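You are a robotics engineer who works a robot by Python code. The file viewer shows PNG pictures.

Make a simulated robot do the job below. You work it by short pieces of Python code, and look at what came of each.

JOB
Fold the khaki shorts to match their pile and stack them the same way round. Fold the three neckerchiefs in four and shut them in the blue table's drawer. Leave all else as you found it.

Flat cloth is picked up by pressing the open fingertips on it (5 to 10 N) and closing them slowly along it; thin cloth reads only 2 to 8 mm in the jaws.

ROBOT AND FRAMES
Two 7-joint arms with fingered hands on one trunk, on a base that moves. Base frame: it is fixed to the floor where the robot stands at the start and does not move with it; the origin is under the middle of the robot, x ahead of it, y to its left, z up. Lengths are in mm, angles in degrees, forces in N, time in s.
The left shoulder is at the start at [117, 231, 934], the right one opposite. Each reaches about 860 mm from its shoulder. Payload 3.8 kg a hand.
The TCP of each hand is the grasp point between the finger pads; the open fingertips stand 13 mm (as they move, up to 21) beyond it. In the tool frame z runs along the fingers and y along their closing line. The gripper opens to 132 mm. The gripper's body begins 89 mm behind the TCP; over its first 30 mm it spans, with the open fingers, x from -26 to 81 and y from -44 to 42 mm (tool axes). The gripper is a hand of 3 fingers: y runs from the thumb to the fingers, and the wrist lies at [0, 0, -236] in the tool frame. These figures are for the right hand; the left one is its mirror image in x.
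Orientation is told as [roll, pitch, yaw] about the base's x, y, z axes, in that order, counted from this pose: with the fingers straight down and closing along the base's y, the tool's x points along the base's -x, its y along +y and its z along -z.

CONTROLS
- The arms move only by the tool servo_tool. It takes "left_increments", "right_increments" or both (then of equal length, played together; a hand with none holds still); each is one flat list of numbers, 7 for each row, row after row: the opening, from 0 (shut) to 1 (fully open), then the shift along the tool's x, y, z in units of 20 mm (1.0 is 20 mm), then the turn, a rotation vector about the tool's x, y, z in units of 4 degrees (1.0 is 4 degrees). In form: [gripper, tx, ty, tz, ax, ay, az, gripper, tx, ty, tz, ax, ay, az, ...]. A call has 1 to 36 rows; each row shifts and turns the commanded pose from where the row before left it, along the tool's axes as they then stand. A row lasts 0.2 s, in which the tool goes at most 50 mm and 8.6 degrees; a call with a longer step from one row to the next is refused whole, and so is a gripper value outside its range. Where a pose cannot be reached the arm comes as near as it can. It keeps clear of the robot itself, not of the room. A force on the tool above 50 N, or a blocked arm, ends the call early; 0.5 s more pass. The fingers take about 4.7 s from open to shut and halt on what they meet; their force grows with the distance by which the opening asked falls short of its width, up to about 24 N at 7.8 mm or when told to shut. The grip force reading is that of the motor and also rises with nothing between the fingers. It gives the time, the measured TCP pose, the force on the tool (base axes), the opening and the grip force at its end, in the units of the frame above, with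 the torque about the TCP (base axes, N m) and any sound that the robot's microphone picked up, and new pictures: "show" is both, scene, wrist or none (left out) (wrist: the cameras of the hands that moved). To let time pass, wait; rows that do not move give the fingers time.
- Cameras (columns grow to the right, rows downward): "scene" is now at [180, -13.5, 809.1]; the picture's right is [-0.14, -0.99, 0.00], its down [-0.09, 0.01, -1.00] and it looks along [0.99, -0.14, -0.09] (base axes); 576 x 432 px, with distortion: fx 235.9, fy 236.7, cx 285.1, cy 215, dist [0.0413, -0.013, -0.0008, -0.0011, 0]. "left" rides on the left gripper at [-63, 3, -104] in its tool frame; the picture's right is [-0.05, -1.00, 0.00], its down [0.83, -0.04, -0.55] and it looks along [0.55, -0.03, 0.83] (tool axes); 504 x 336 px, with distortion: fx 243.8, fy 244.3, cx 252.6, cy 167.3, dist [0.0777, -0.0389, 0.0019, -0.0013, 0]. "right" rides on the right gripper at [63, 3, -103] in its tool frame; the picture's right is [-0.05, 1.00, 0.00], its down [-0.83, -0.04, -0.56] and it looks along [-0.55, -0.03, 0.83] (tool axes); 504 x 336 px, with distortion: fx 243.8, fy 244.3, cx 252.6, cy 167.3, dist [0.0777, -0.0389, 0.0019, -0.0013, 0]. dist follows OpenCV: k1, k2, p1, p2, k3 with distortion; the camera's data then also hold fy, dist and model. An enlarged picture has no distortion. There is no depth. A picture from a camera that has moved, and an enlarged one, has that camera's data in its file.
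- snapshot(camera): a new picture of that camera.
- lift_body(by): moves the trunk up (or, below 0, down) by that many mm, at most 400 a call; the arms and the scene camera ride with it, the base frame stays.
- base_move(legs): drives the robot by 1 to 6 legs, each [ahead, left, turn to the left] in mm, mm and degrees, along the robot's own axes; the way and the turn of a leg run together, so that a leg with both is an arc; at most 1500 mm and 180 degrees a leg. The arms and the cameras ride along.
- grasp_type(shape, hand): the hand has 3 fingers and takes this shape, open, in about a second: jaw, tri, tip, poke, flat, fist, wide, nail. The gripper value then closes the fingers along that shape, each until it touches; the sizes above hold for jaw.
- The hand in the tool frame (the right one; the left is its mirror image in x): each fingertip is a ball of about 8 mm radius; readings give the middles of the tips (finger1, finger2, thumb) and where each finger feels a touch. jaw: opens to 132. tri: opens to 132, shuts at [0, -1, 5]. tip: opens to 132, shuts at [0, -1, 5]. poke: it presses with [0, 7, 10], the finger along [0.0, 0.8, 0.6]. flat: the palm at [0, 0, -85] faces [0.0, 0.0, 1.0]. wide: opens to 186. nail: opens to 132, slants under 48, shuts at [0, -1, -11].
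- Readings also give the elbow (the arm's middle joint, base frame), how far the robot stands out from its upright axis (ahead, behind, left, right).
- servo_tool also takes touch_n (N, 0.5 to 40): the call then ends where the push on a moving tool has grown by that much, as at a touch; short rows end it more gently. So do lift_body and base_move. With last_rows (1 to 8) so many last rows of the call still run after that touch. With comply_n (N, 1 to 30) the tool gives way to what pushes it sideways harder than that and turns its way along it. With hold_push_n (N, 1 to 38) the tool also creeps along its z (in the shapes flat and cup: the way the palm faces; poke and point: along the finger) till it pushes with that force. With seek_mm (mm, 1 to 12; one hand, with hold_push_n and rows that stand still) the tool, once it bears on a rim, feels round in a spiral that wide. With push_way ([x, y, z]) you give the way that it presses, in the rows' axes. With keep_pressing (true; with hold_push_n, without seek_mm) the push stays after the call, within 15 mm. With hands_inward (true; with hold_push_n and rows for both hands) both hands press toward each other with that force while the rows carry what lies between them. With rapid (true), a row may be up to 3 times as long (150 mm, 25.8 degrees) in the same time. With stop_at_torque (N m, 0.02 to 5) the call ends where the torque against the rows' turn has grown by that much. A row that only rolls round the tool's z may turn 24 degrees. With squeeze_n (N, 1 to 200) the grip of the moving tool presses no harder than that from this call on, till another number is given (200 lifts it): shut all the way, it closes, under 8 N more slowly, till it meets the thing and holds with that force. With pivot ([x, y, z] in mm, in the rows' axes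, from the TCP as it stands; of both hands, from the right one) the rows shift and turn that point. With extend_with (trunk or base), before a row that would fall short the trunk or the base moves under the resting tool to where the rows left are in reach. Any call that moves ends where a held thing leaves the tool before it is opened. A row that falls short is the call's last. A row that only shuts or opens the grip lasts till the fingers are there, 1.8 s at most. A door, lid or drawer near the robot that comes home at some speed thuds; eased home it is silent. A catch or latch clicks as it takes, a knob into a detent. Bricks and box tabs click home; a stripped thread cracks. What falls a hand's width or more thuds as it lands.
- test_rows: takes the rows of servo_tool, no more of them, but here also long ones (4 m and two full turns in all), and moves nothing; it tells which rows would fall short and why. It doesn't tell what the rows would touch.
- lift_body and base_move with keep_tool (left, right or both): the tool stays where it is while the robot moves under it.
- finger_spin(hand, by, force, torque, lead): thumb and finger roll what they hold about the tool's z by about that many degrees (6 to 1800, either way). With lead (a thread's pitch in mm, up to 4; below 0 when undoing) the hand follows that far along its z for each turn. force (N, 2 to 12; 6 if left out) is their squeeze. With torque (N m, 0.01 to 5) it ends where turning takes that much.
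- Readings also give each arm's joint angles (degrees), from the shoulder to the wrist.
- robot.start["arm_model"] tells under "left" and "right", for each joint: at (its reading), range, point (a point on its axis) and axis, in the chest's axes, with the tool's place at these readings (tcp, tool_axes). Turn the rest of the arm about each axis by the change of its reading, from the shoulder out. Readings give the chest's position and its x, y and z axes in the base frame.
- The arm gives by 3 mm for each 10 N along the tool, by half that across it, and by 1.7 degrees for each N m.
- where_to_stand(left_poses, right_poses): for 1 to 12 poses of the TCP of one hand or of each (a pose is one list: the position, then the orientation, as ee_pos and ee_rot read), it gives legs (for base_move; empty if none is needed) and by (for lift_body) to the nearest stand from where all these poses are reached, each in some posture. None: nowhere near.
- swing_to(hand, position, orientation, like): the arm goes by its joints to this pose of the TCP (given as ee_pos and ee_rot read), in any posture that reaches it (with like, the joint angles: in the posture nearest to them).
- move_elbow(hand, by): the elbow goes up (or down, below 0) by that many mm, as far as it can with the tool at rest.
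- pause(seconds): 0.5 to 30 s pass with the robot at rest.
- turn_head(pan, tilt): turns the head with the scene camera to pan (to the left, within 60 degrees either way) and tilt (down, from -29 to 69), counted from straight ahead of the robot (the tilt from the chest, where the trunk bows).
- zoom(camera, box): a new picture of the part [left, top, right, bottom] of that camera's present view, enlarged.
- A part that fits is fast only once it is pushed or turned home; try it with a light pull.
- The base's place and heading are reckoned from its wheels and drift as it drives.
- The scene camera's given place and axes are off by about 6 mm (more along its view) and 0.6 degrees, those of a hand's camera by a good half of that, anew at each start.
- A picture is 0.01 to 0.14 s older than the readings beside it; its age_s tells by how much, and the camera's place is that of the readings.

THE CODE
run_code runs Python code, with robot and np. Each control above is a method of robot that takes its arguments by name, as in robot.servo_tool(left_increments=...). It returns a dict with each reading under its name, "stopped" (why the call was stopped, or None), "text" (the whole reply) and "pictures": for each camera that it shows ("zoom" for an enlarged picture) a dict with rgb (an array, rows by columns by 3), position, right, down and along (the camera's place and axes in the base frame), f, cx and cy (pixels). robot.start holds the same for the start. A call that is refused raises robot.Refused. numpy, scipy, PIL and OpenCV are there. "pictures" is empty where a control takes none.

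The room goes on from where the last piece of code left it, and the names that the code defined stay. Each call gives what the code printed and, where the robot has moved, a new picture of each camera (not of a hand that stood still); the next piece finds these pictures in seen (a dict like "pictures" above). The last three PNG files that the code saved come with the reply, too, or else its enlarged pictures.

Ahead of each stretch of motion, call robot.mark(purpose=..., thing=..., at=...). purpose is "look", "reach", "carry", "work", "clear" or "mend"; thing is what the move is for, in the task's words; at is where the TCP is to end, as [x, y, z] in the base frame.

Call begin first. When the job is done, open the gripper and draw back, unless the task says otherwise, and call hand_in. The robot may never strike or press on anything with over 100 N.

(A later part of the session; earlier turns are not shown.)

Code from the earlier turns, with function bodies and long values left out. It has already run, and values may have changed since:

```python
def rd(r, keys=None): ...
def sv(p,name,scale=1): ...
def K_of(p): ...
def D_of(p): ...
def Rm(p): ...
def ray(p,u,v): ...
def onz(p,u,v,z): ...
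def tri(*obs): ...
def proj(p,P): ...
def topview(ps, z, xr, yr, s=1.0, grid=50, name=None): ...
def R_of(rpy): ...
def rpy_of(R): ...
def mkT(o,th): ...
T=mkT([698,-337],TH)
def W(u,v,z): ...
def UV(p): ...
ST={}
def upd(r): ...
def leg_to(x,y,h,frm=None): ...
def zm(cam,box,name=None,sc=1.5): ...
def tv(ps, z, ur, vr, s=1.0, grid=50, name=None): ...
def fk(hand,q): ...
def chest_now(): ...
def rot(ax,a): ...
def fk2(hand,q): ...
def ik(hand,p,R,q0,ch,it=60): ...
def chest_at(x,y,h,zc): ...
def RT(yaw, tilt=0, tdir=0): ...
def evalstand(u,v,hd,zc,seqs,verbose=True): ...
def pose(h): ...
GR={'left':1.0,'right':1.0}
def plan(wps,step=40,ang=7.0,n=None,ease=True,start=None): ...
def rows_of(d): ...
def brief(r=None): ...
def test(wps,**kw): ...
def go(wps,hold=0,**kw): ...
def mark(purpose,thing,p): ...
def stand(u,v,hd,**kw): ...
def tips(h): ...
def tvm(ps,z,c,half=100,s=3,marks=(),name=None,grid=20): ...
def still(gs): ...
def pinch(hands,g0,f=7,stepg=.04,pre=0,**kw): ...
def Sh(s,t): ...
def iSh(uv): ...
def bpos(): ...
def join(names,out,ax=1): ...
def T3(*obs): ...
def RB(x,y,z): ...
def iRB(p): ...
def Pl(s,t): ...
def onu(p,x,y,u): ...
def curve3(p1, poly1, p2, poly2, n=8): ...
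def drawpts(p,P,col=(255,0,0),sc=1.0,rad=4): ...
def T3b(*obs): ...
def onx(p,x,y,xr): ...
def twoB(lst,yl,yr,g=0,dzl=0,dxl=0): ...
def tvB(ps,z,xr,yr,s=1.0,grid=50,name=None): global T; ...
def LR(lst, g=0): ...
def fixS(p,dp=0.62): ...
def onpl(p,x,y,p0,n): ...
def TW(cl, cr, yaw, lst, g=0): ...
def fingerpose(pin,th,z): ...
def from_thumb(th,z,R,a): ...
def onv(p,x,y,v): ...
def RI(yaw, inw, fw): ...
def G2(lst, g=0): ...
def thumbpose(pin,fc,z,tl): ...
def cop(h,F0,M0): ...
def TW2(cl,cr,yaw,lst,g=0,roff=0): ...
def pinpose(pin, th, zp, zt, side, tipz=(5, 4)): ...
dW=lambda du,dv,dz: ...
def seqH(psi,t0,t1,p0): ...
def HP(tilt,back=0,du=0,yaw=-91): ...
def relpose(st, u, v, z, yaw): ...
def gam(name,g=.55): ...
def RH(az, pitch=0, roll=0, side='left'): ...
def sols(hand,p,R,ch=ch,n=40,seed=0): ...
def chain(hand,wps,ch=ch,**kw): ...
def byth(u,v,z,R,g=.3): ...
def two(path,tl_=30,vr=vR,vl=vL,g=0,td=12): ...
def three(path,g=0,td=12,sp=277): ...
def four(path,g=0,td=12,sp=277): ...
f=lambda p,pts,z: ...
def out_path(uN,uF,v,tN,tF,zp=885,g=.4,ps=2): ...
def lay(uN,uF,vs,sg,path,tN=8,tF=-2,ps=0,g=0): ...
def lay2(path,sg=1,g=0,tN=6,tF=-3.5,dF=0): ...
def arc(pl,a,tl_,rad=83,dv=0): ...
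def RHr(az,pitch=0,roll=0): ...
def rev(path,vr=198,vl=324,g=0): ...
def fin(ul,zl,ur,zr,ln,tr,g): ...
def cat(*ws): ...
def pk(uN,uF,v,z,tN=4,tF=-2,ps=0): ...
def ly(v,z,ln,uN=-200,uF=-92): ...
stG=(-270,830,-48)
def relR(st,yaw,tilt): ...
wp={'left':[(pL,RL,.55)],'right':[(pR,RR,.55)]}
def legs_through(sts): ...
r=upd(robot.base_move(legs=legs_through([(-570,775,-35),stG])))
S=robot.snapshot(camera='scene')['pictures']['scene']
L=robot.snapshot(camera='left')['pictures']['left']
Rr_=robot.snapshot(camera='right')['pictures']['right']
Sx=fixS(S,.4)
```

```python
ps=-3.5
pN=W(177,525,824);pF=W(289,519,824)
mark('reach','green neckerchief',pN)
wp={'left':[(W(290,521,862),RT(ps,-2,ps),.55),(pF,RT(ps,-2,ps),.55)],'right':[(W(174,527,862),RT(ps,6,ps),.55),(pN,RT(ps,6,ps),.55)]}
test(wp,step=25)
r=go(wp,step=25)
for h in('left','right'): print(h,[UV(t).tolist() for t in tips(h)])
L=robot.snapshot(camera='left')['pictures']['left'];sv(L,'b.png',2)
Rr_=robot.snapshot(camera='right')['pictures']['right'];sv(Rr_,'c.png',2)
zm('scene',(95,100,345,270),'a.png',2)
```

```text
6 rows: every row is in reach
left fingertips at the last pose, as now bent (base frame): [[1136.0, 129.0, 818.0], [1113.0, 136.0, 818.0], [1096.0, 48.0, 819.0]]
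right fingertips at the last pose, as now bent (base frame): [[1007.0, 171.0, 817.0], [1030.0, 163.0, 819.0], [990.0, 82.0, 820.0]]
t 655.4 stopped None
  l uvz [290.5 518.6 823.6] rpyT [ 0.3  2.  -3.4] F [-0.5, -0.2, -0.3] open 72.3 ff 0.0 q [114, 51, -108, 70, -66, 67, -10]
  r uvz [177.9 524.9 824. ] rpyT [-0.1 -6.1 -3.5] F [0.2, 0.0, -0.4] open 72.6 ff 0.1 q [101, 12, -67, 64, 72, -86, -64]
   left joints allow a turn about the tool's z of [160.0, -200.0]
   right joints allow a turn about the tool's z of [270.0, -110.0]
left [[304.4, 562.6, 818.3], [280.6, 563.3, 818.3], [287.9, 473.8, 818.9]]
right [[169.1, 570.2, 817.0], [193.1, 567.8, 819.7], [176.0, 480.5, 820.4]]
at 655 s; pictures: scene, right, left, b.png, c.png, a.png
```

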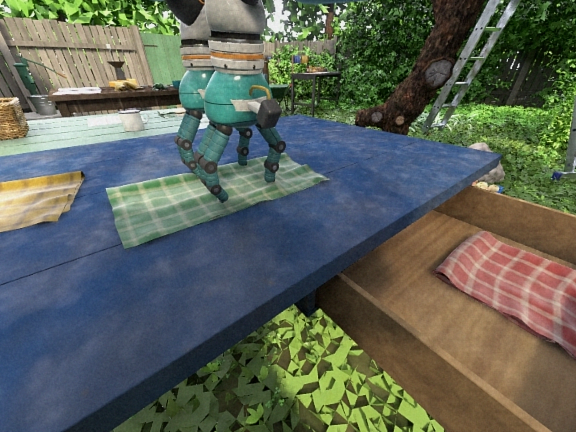

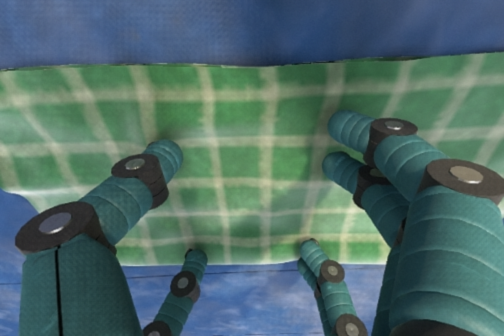

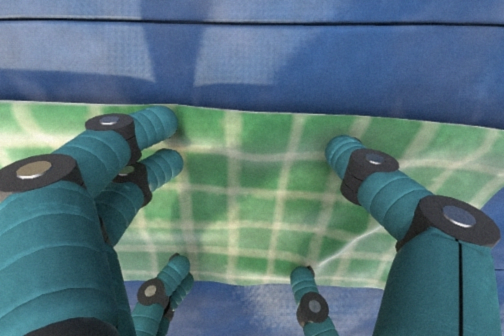

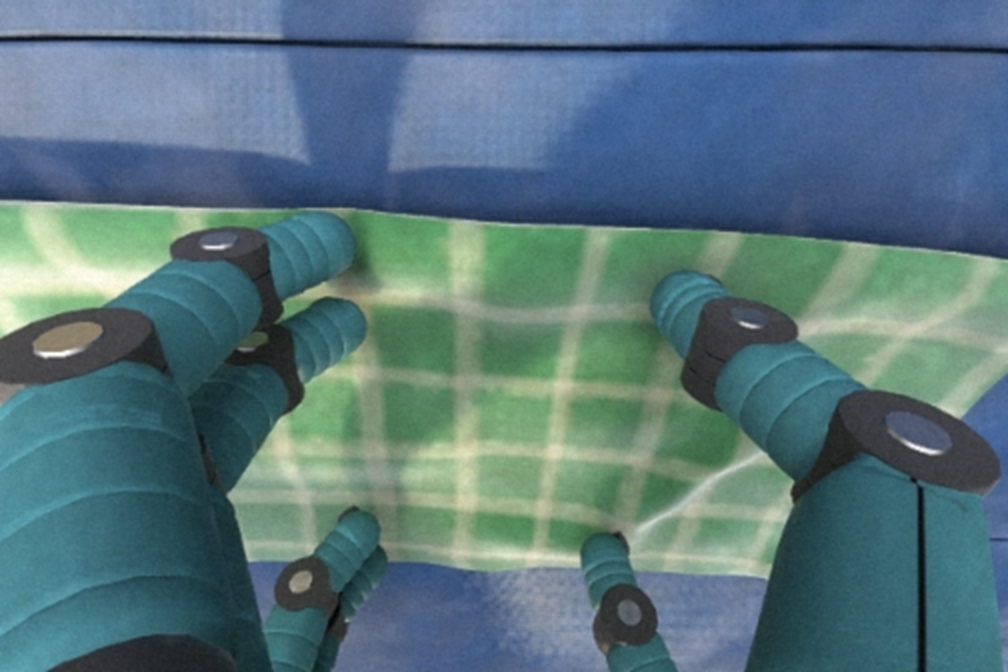

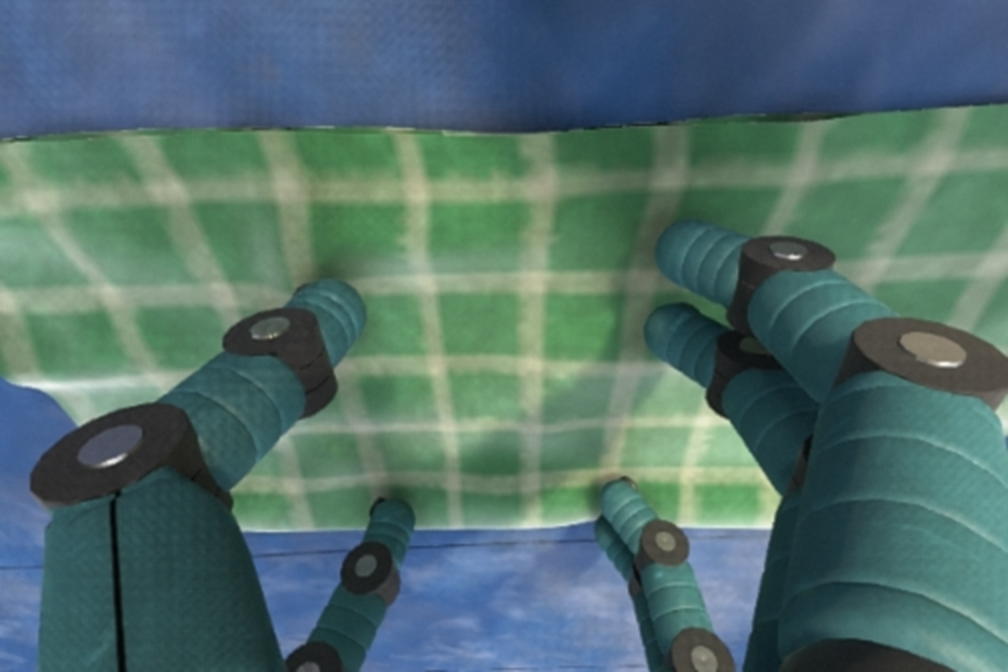

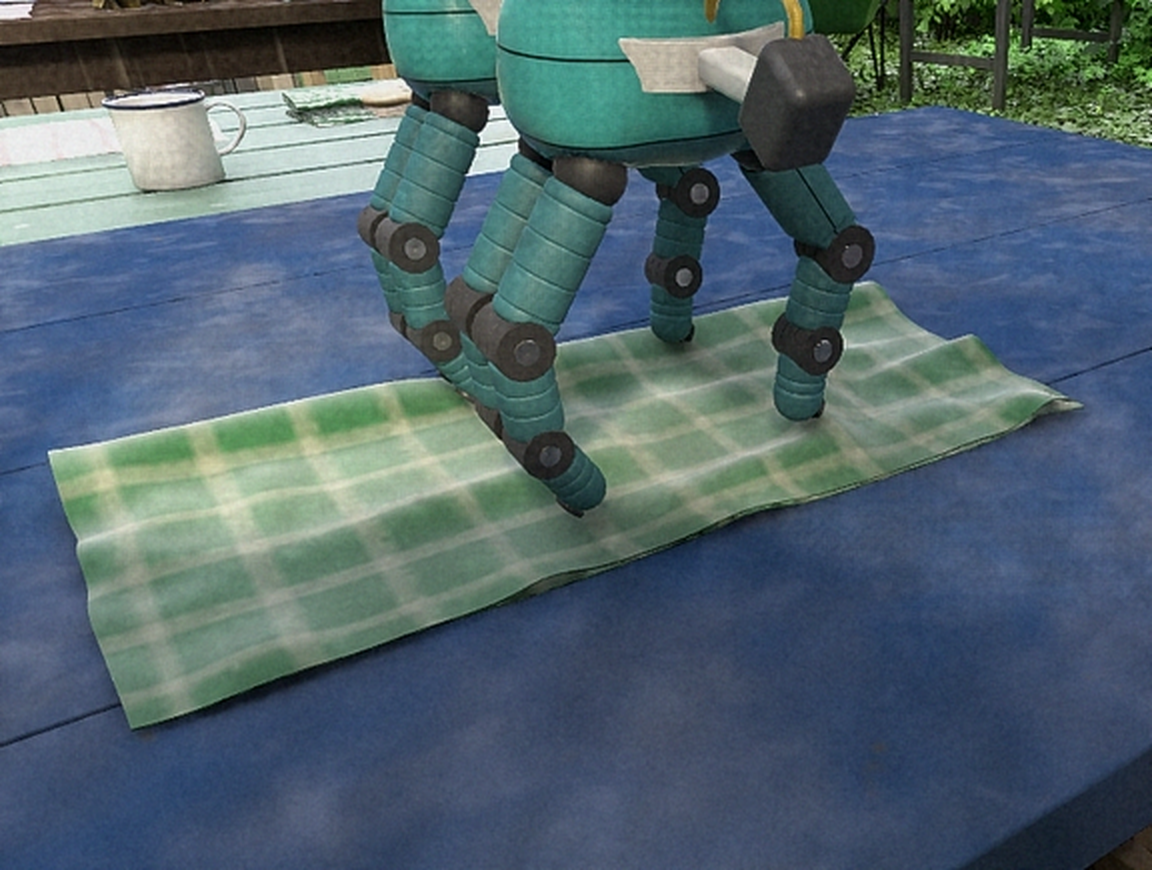

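```python
mark('work','green neckerchief',W(177,525,816))
r=pinch(['left','right'],.55,f=8,pre=4)
L=robot.snapshot(camera='left')['pictures']['left'];sv(L,'b.png',2)
Rr_=robot.snapshot(camera='right')['pictures']['right'];sv(Rr_,'c.png',2)
zm('scene',(95,100,345,270),'a.png',2)
```

```text
t 657.4 stopped stopped in row 6 (right hand): the held thing left the tool; the commanded pose is now the measured one
  l uvz [289.6 518.7 816.2] rpyT [ 0.6  1.8 -3.4] F [-0.8, 0.3, 1.5] open 33.4 ff 7.9 q [113, 50, -108, 69, -67, 66, -10]
  r uvz [179.7 525.7 815.4] rpyT [ 0.9 -6.  -3.7] F [-0.7, -1.2, 5.3] open 60.6 ff 0.0 q [100, 12, -66, 62, 72, -85, -65]
   left_mean force [-0.17, 0.45, 5.12]
   right_mean force [0.0, 0.71, 3.8]
   right_touch [[15.6, 39.0, 14.6], None, None]
   left joints allow a turn about the tool's z of [160.0, -200.0]
   right joints allow a turn about the tool's z of [270.0, -110.0]
   stopped in row 6 (right hand) the held thing left the tool; the commanded pose is now the measured one
at 658 s; pictures: scene, right, left, b.png, c.png, a.png
```

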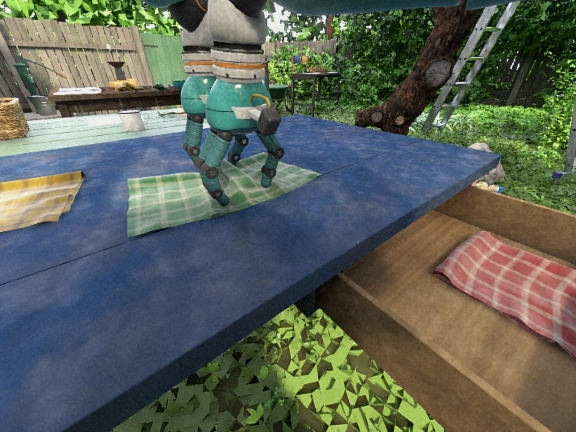

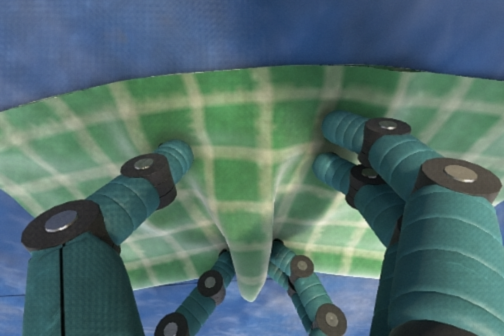

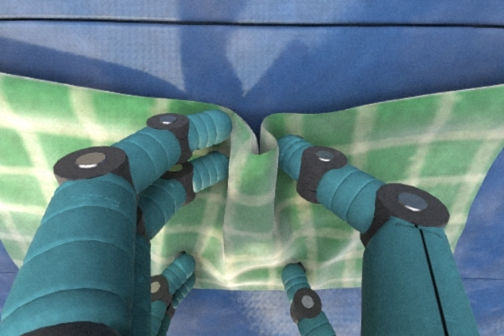

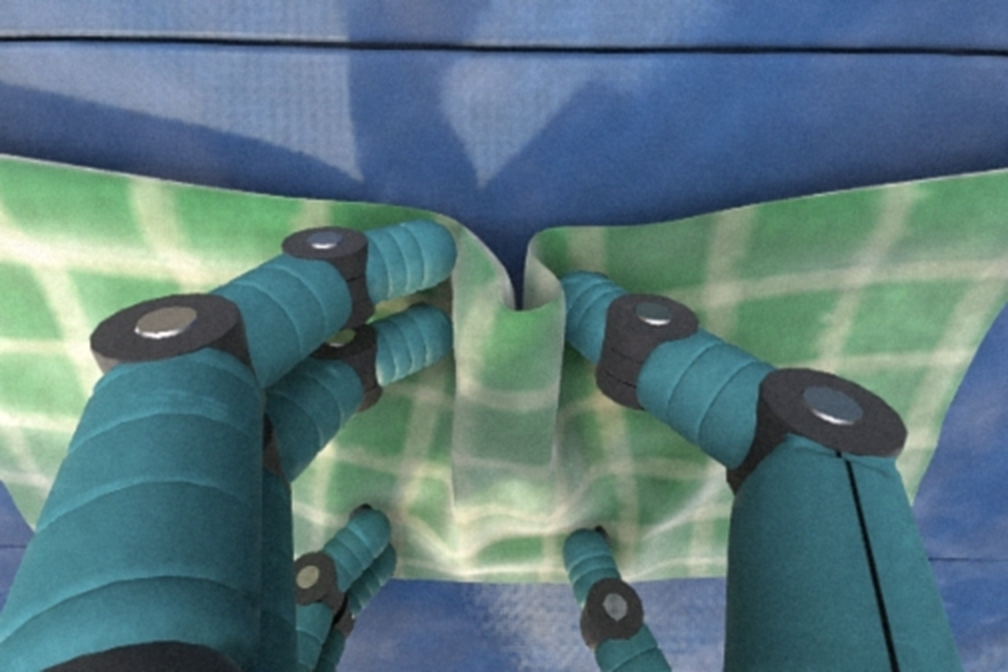

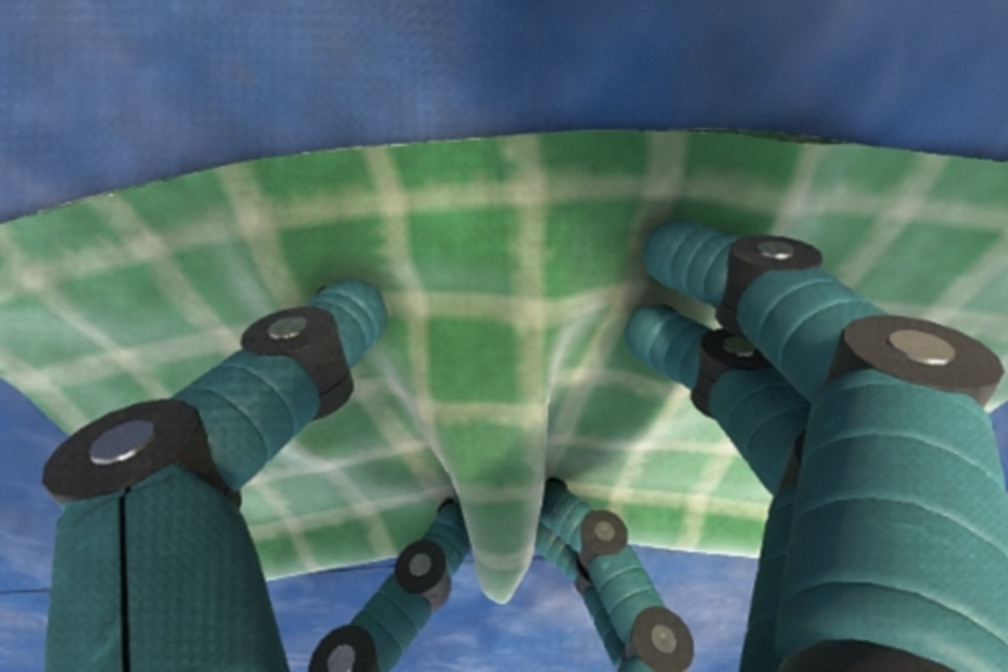

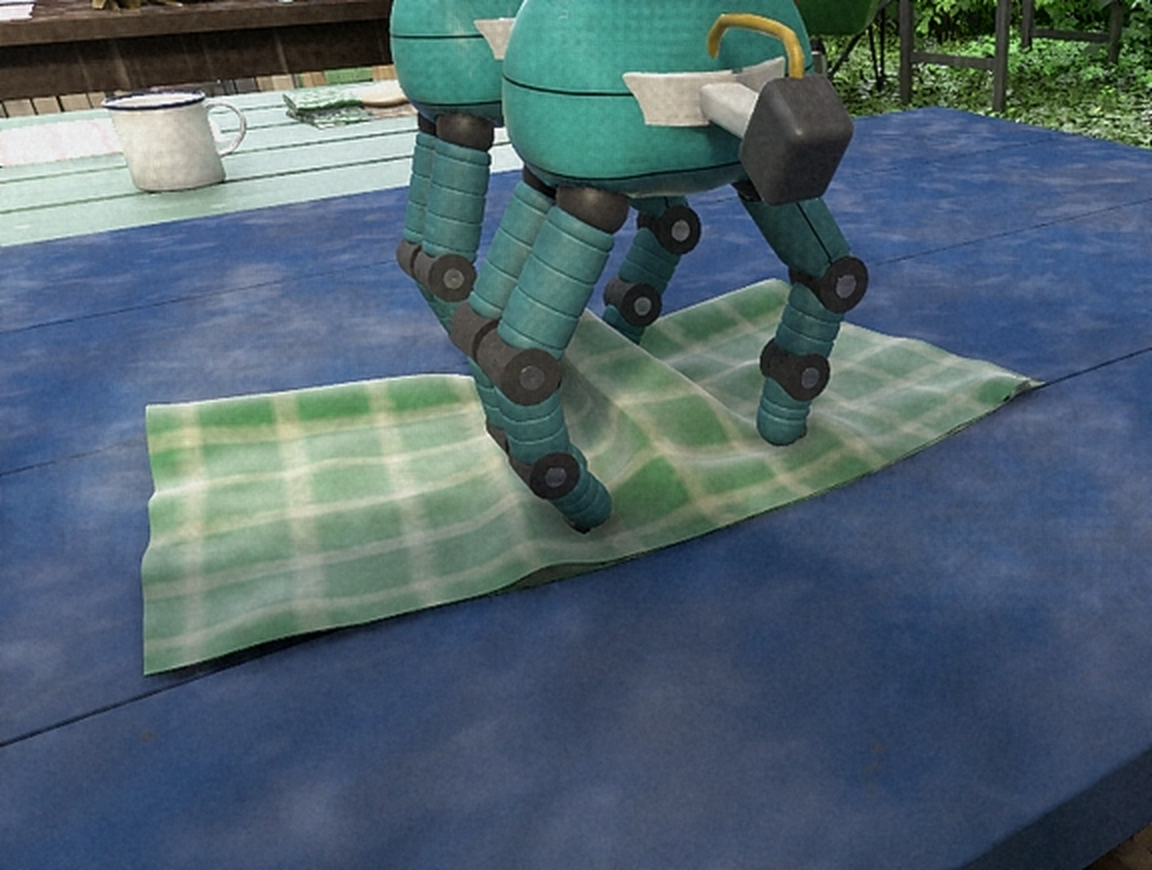

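```python
gr=[.46,.46]+list(np.arange(.42,.029,-.04))+[0,0,0]
gl=[min(.25,g) for g in gr]
print(np.round(gr,2),np.round(gl,2))
r=upd(robot.servo_tool(left_increments=still(gl),right_increments=still(gr),hold_push_n=8))
GR['left']=GR['right']=0;brief(r)
L=robot.snapshot(camera='left')['pictures']['left'];sv(L,'b.png',2)
Rr_=robot.snapshot(camera='right')['pictures']['right'];sv(Rr_,'c.png',2)
zm('scene',(95,100,345,270),'a.png',2)
```

```text
[0.46 0.46 0.42 0.38 0.34 0.3  0.26 0.22 0.18 0.14 0.1  0.06 0.   0.
 0.  ] [0.25 0.25 0.25 0.25 0.25 0.25 0.25 0.22 0.18 0.14 0.1  0.06 0.   0.
 0.  ]
t 666.8 stopped None
  l uvz [288.9 518.9 815.1] rpyT [ 0.4  1.7 -3.3] F [0.0, 0.0, 7.1] open 6.6 ff 23.8 q [113, 50, -108, 69, -67, 66, -9]
  r uvz [180.1 527.2 812.4] rpyT [ 0.6 -6.  -3.6] F [-0.5, 1.0, 9.2] open 6.9 ff 23.7 q [100, 11, -66, 62, 72, -85, -65]
   left_mean force [-0.51, 0.24, 7.67]
   right_mean force [-0.3, 0.72, 7.74]
   left joints allow a turn about the tool's z of [160.0, -200.0]
   right joints allow a turn about the tool's z of [270.0, -100.0]
at 667 s; pictures: scene, right, left, b.png, c.png, a.png
```

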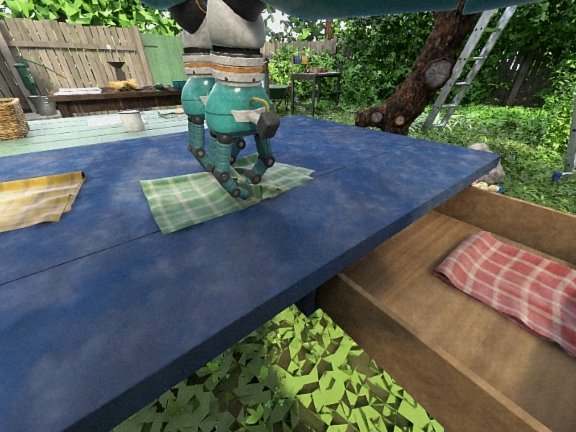

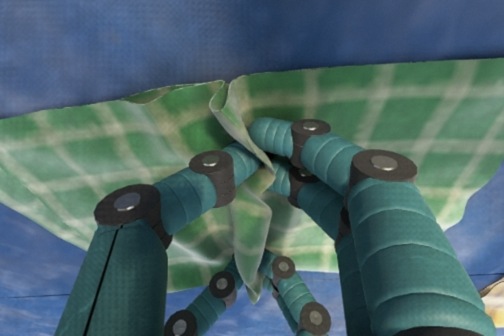

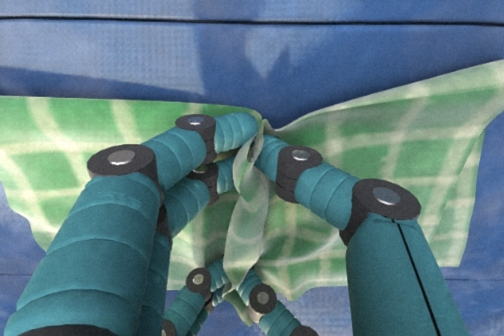

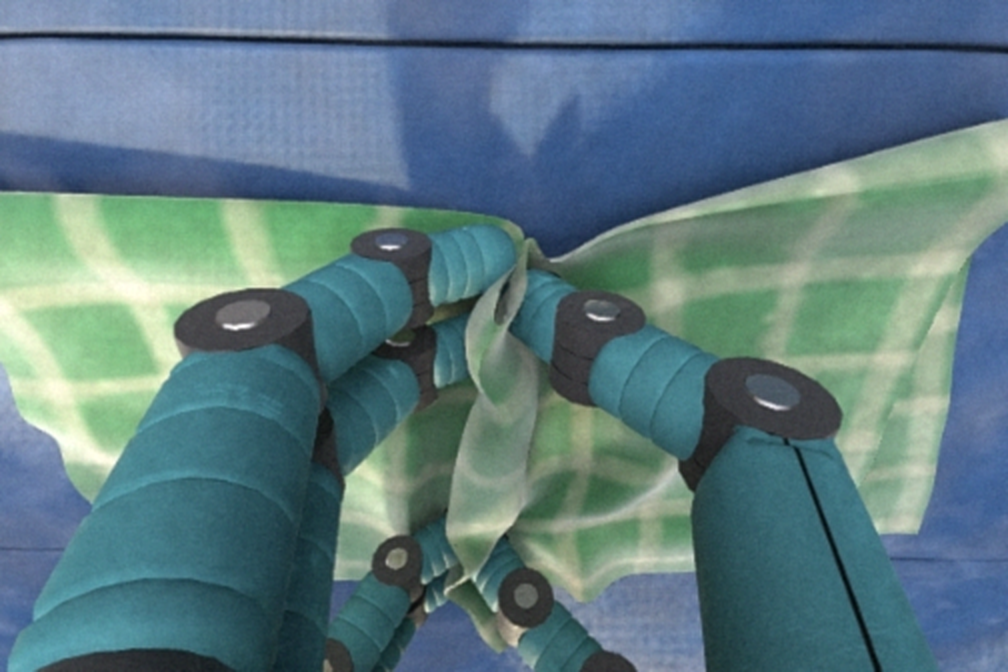

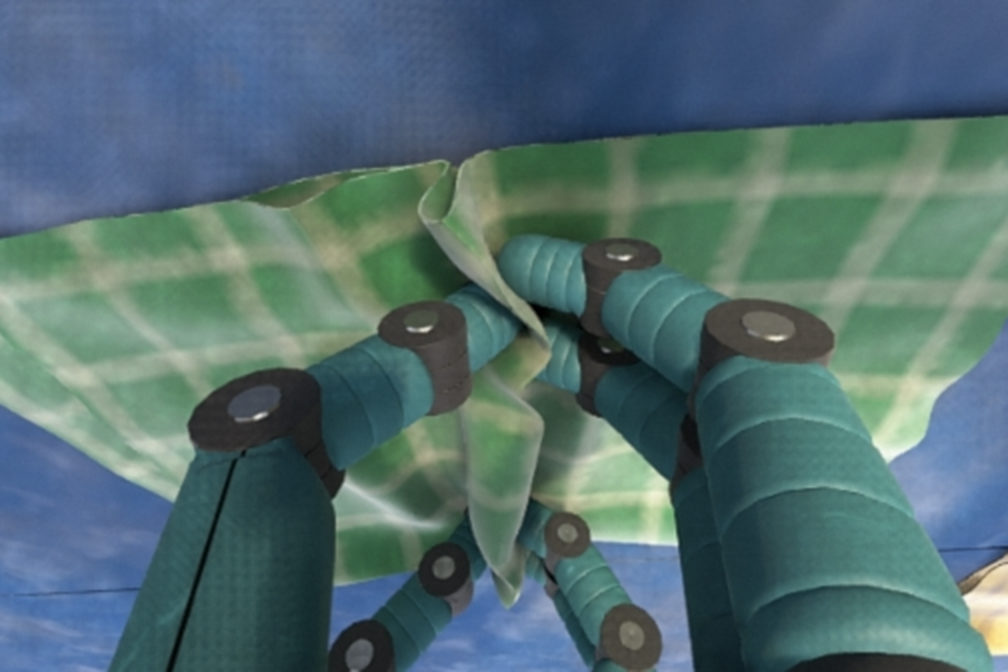

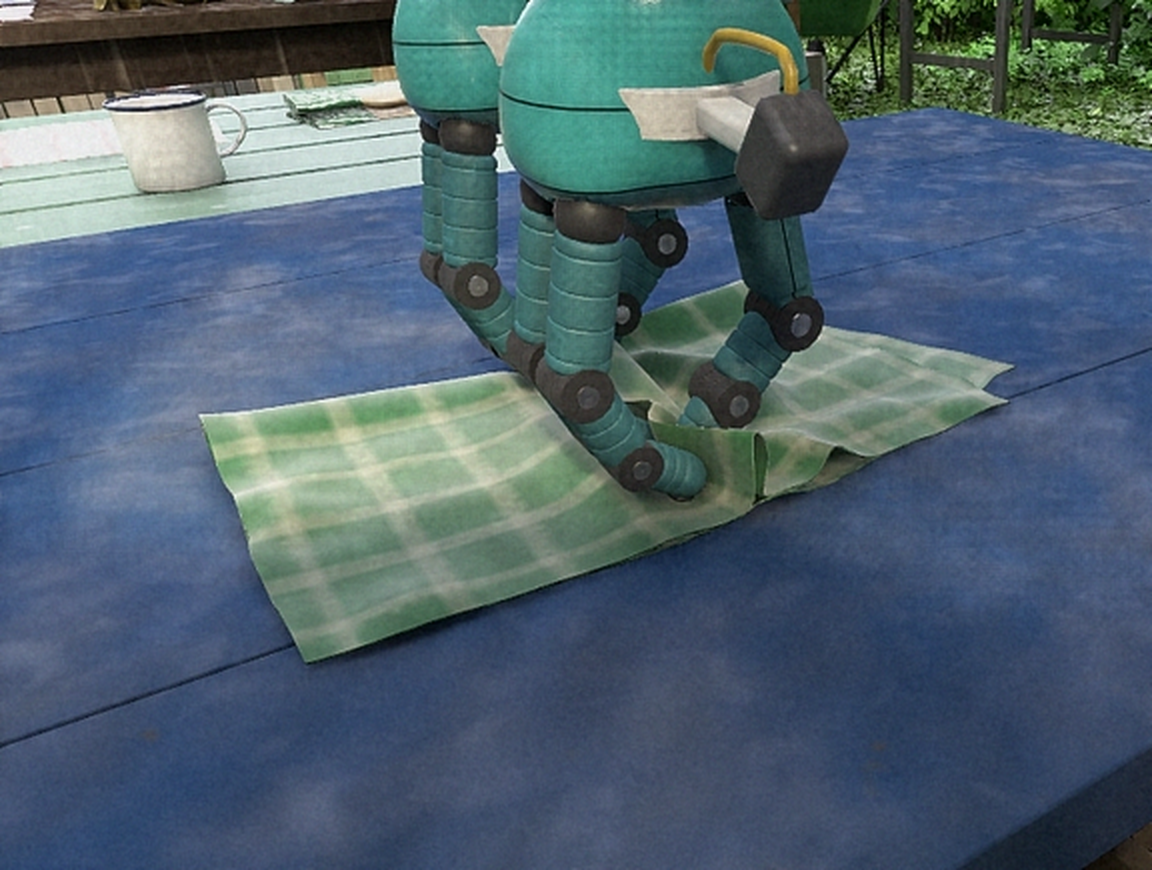

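```python
zm('right',(110,50,310,190),'a.png',2);zm('scene',(215,165,295,225),'b.png',2);zm('left',(200,95,320,215),'c.png',2)
for n in 'abc': gam(n+'.png',.75)
```

```text
at 667 s; pictures: a.png, b.png, c.png
```

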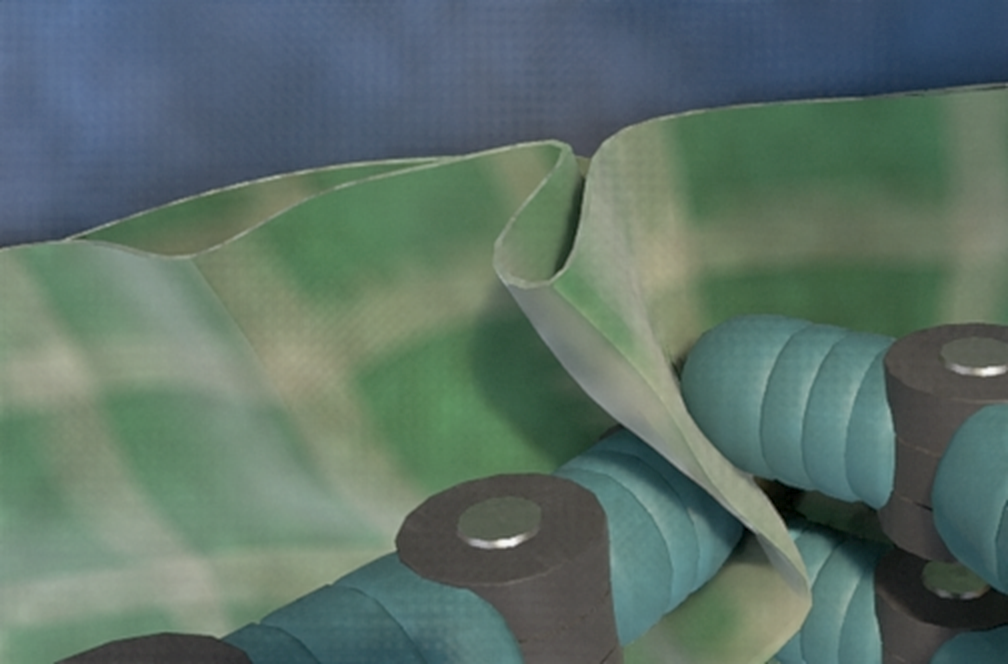

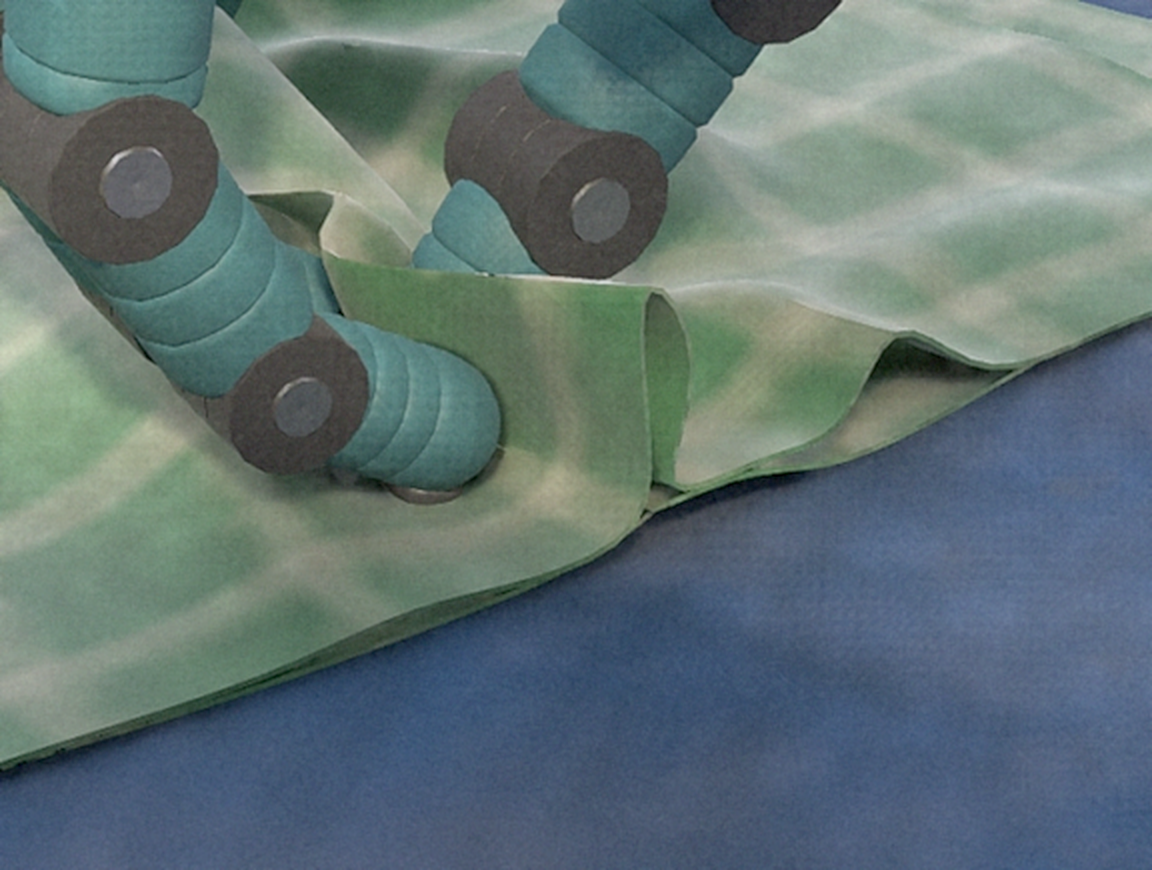

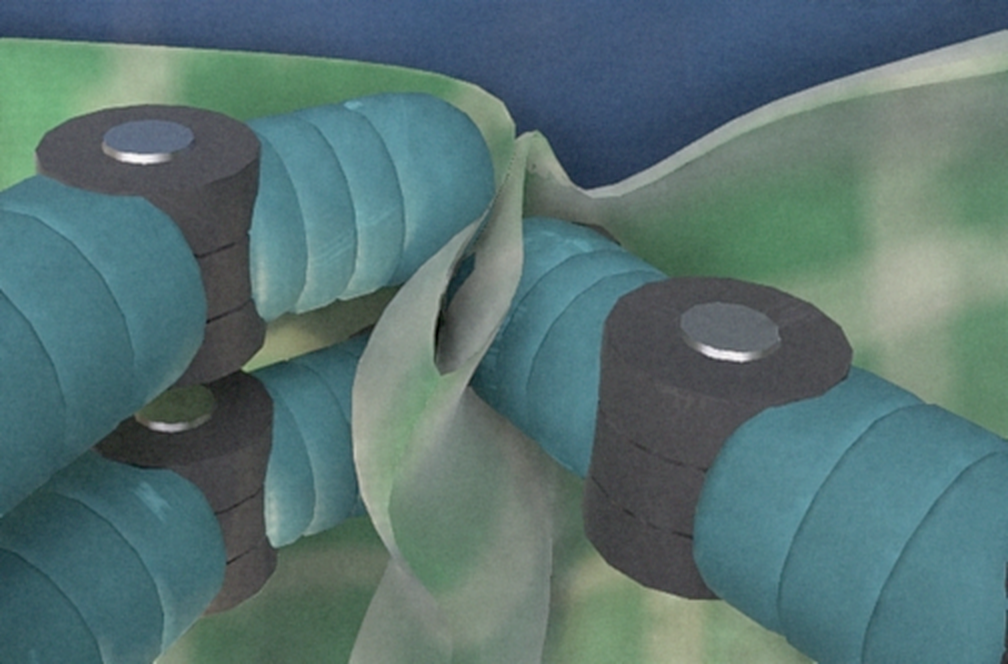

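```python
print(ST['right_moment'],ST['left_moment'])
mark('mend','green neckerchief',W(179,526,814))
gs=[.08,.12,.16,.2,.24,.28,.32,.36,.4,.44,.48,.52,.56,.58,.58,.58]
r=upd(robot.servo_tool(right_increments=still(gs),hold_push_n=6));GR['right']=.58;brief(r)
def mom(h):
    p,R=pose(h);return (R.T@np.array(ST[h+'_moment'])).round(3),(R.T@np.array(ST[h+'_wrist_force'])).round(1)
print(mom('right'),[UV(t).tolist() for t in tips('right')])
Rr_=robot.snapshot(camera='right')['pictures']['right'];sv(Rr_,'c.png',2)
zm('scene',(115,120,335,260),'a.png',2)
```

```text
[0.09, 0.07, 0.0] [0.05, -0.2, 0.02]
t 672.2 stopped None
  l uvz [288.7 518.7 815.2] rpyT [ 0.5  1.8 -3.4] F [-2.7, 1.6, 8.0] open 6.2 ff 24.0 q [113, 50, -108, 69, -67, 66, -10]
  r uvz [180.8 525.2 815.2] rpyT [ 0.9 -6.3 -3.9] F [2.8, -3.5, 6.2] open 77.1 ff 0.1 q [100, 12, -66, 62, 72, -85, -65]
   left_mean force [-1.0, 0.98, 7.62]
   right_mean force [0.89, -1.8, 6.63]
   right_touch [[16.0, 47.8, 13.3], None, None]
   right joints allow a turn about the tool's z of [270.0, -100.0]
(array([-0.211,  0.021,  0.134]), array([-4.4, -2.3, -5.8])) [[172.6, 571.7, 809.5], [196.5, 569.9, 811.8], [178.1, 477.5, 809.9]]
at 672 s; pictures: scene, right, c.png, a.png
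```

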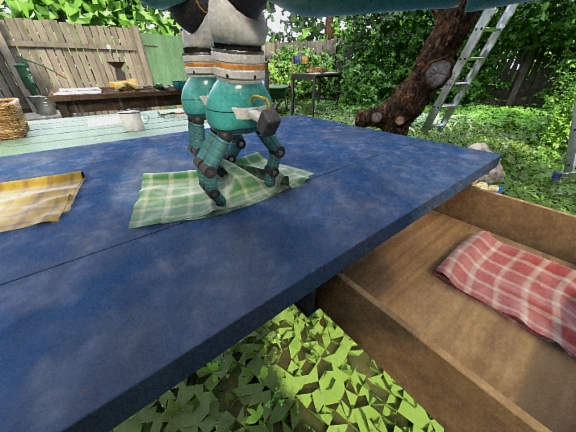

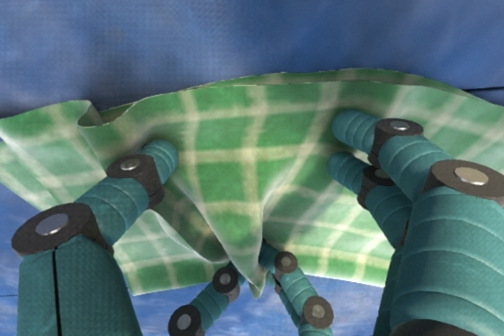

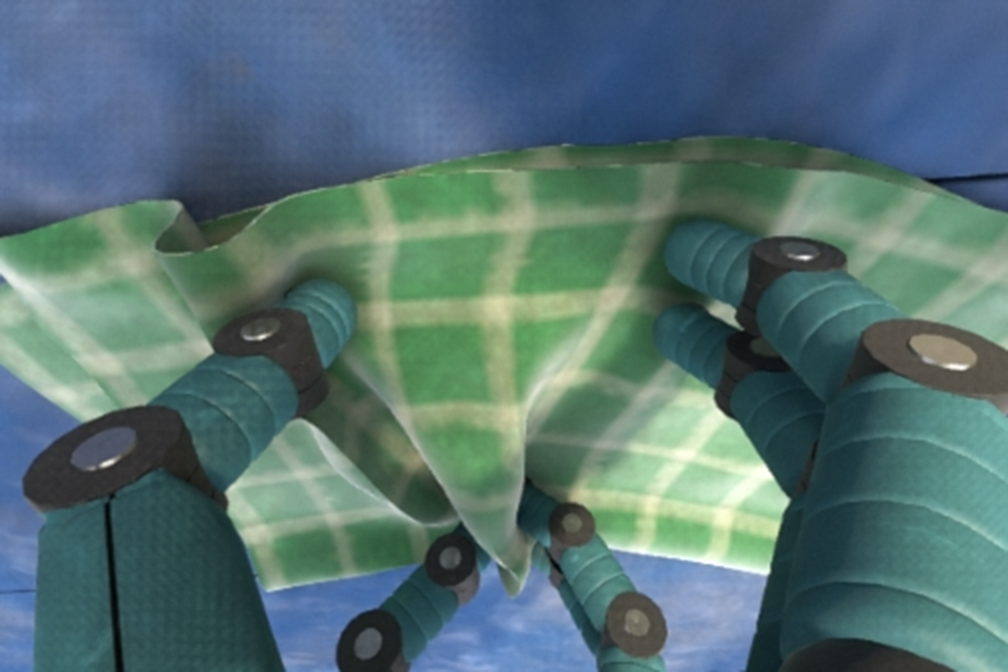

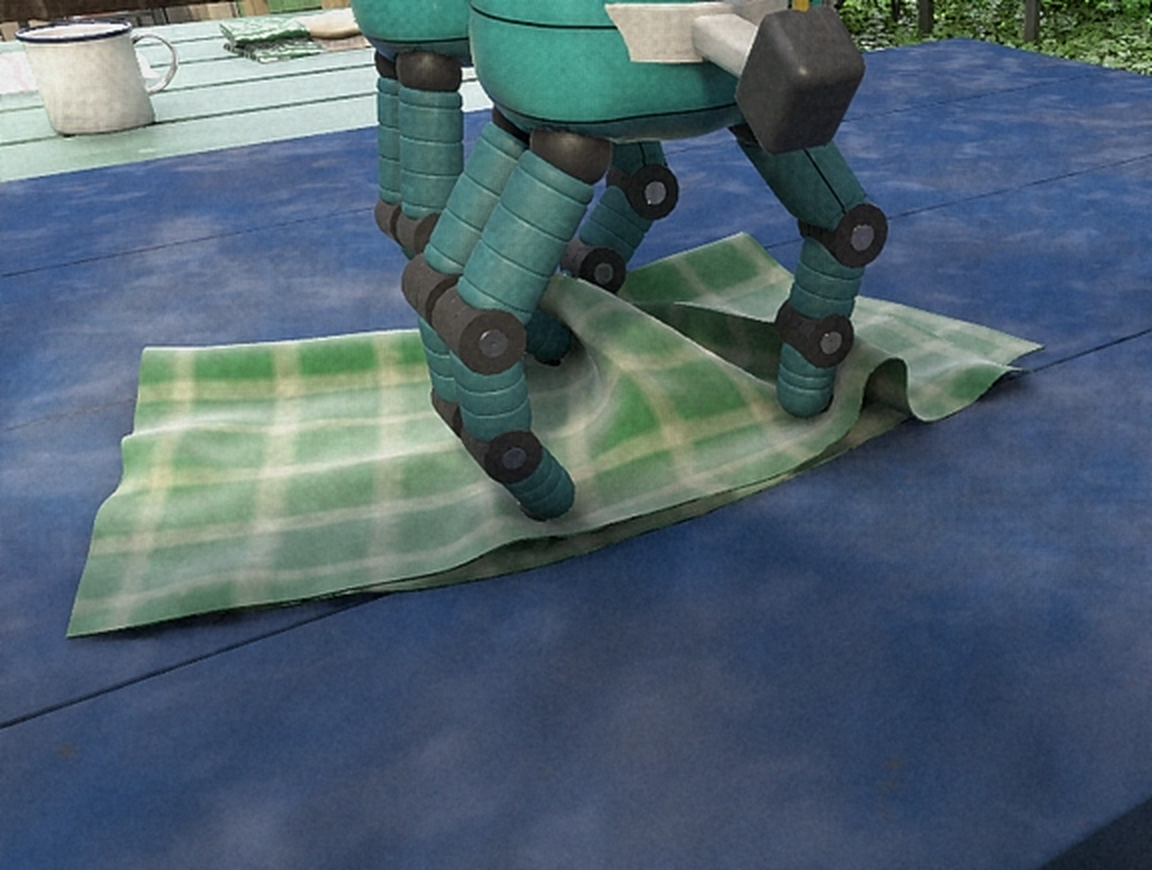

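```python
rows=[.58,-.05,0,0,-.25,.375,0, .58,-.05,0,0,-.25,.375,0]+still([.58]*4)
r=upd(robot.servo_tool(right_increments=rows,hold_push_n=9));brief(r)
print(mom('right'),[UV(t).tolist() for t in tips('right')],ST['right_fingertips'])
Rr_=robot.snapshot(camera='right')['pictures']['right'];sv(Rr_,'c.png',2)
```

```text
t 673.9 stopped None
  l uvz [288.8 518.8 815.2] rpyT [ 0.4  1.8 -3.4] F [-1.7, 0.5, 6.5] open 6.1 ff 23.7 q [113, 50, -108, 69, -67, 66, -10]
  r uvz [181.7 526.9 813.9] rpyT [ 2.6 -3.1 -3.7] F [-0.5, 0.9, 9.9] open 39.0 ff 1.4 q [101, 9, -65, 55, 75, -87, -69]
   left_mean force [-1.78, 0.63, 7.07]
   right_mean force [-0.37, 0.36, 8.06]
   right_touch [None, None, [4.2, -27.2, 12.8]]
   right joints allow a turn about the tool's z of [250.0, -100.0]
(array([ 0.118, -0.029,  0.012]), array([ 0.2,  1.1, -9.9])) [[172.4, 558.0, 809.3], [195.3, 552.0, 810.0], [180.5, 501.6, 810.0]] [[11.6, 30.2, 5.4], [-11.7, 25.7, 5.7], [-0.2, -25.5, 2.8]]
at 674 s; pictures: scene, right, c.png
```

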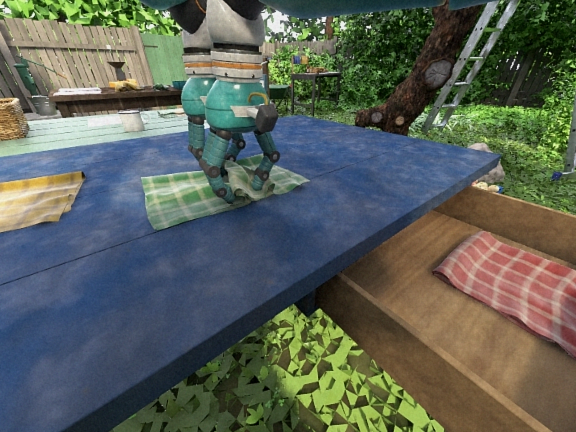

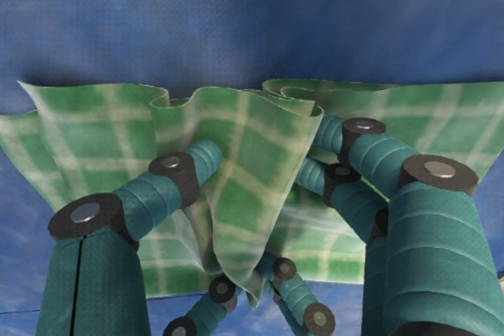

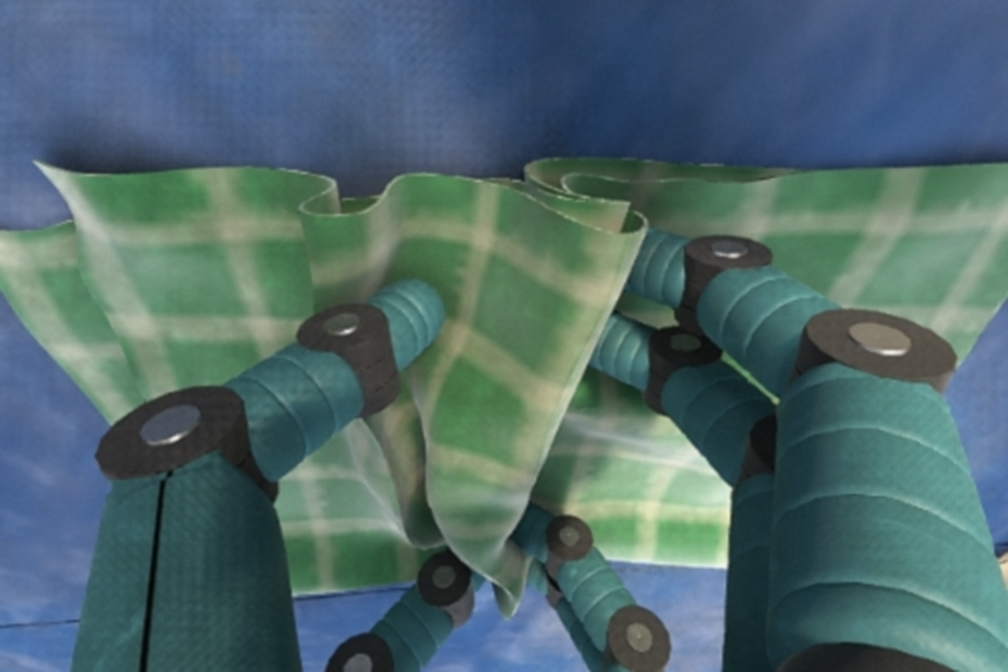

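```python
r=pinch(['right'],.29,f=9)
Rr_=robot.snapshot(camera='right')['pictures']['right'];sv(Rr_,'c.png',2)
zm('right',(130,50,350,200),'a.png',2);zm('scene',(195,150,315,235),'b.png',2)
for n in 'ab': gam(n+'.png',.75)
```

```text
t 677.3 stopped None
  l uvz [288.8 518.7 815.2] rpyT [ 0.4  1.8 -3.3] F [-1.7, 0.5, 7.0] open 6.1 ff 23.5 q [113, 50, -108, 69, -67, 66, -10]
  r uvz [182.2 527.1 811.8] rpyT [ 2.7 -3.1 -3.6] F [-0.4, 1.0, 9.3] open 11.5 ff 23.6 q [101, 9, -65, 55, 74, -87, -69]
   left_mean force [-1.74, 0.54, 6.92]
   right_mean force [-0.47, 0.88, 8.35]
   right joints allow a turn about the tool's z of [250.0, -100.0]
at 677 s; pictures: scene, right, c.png, a.png, b.png
```

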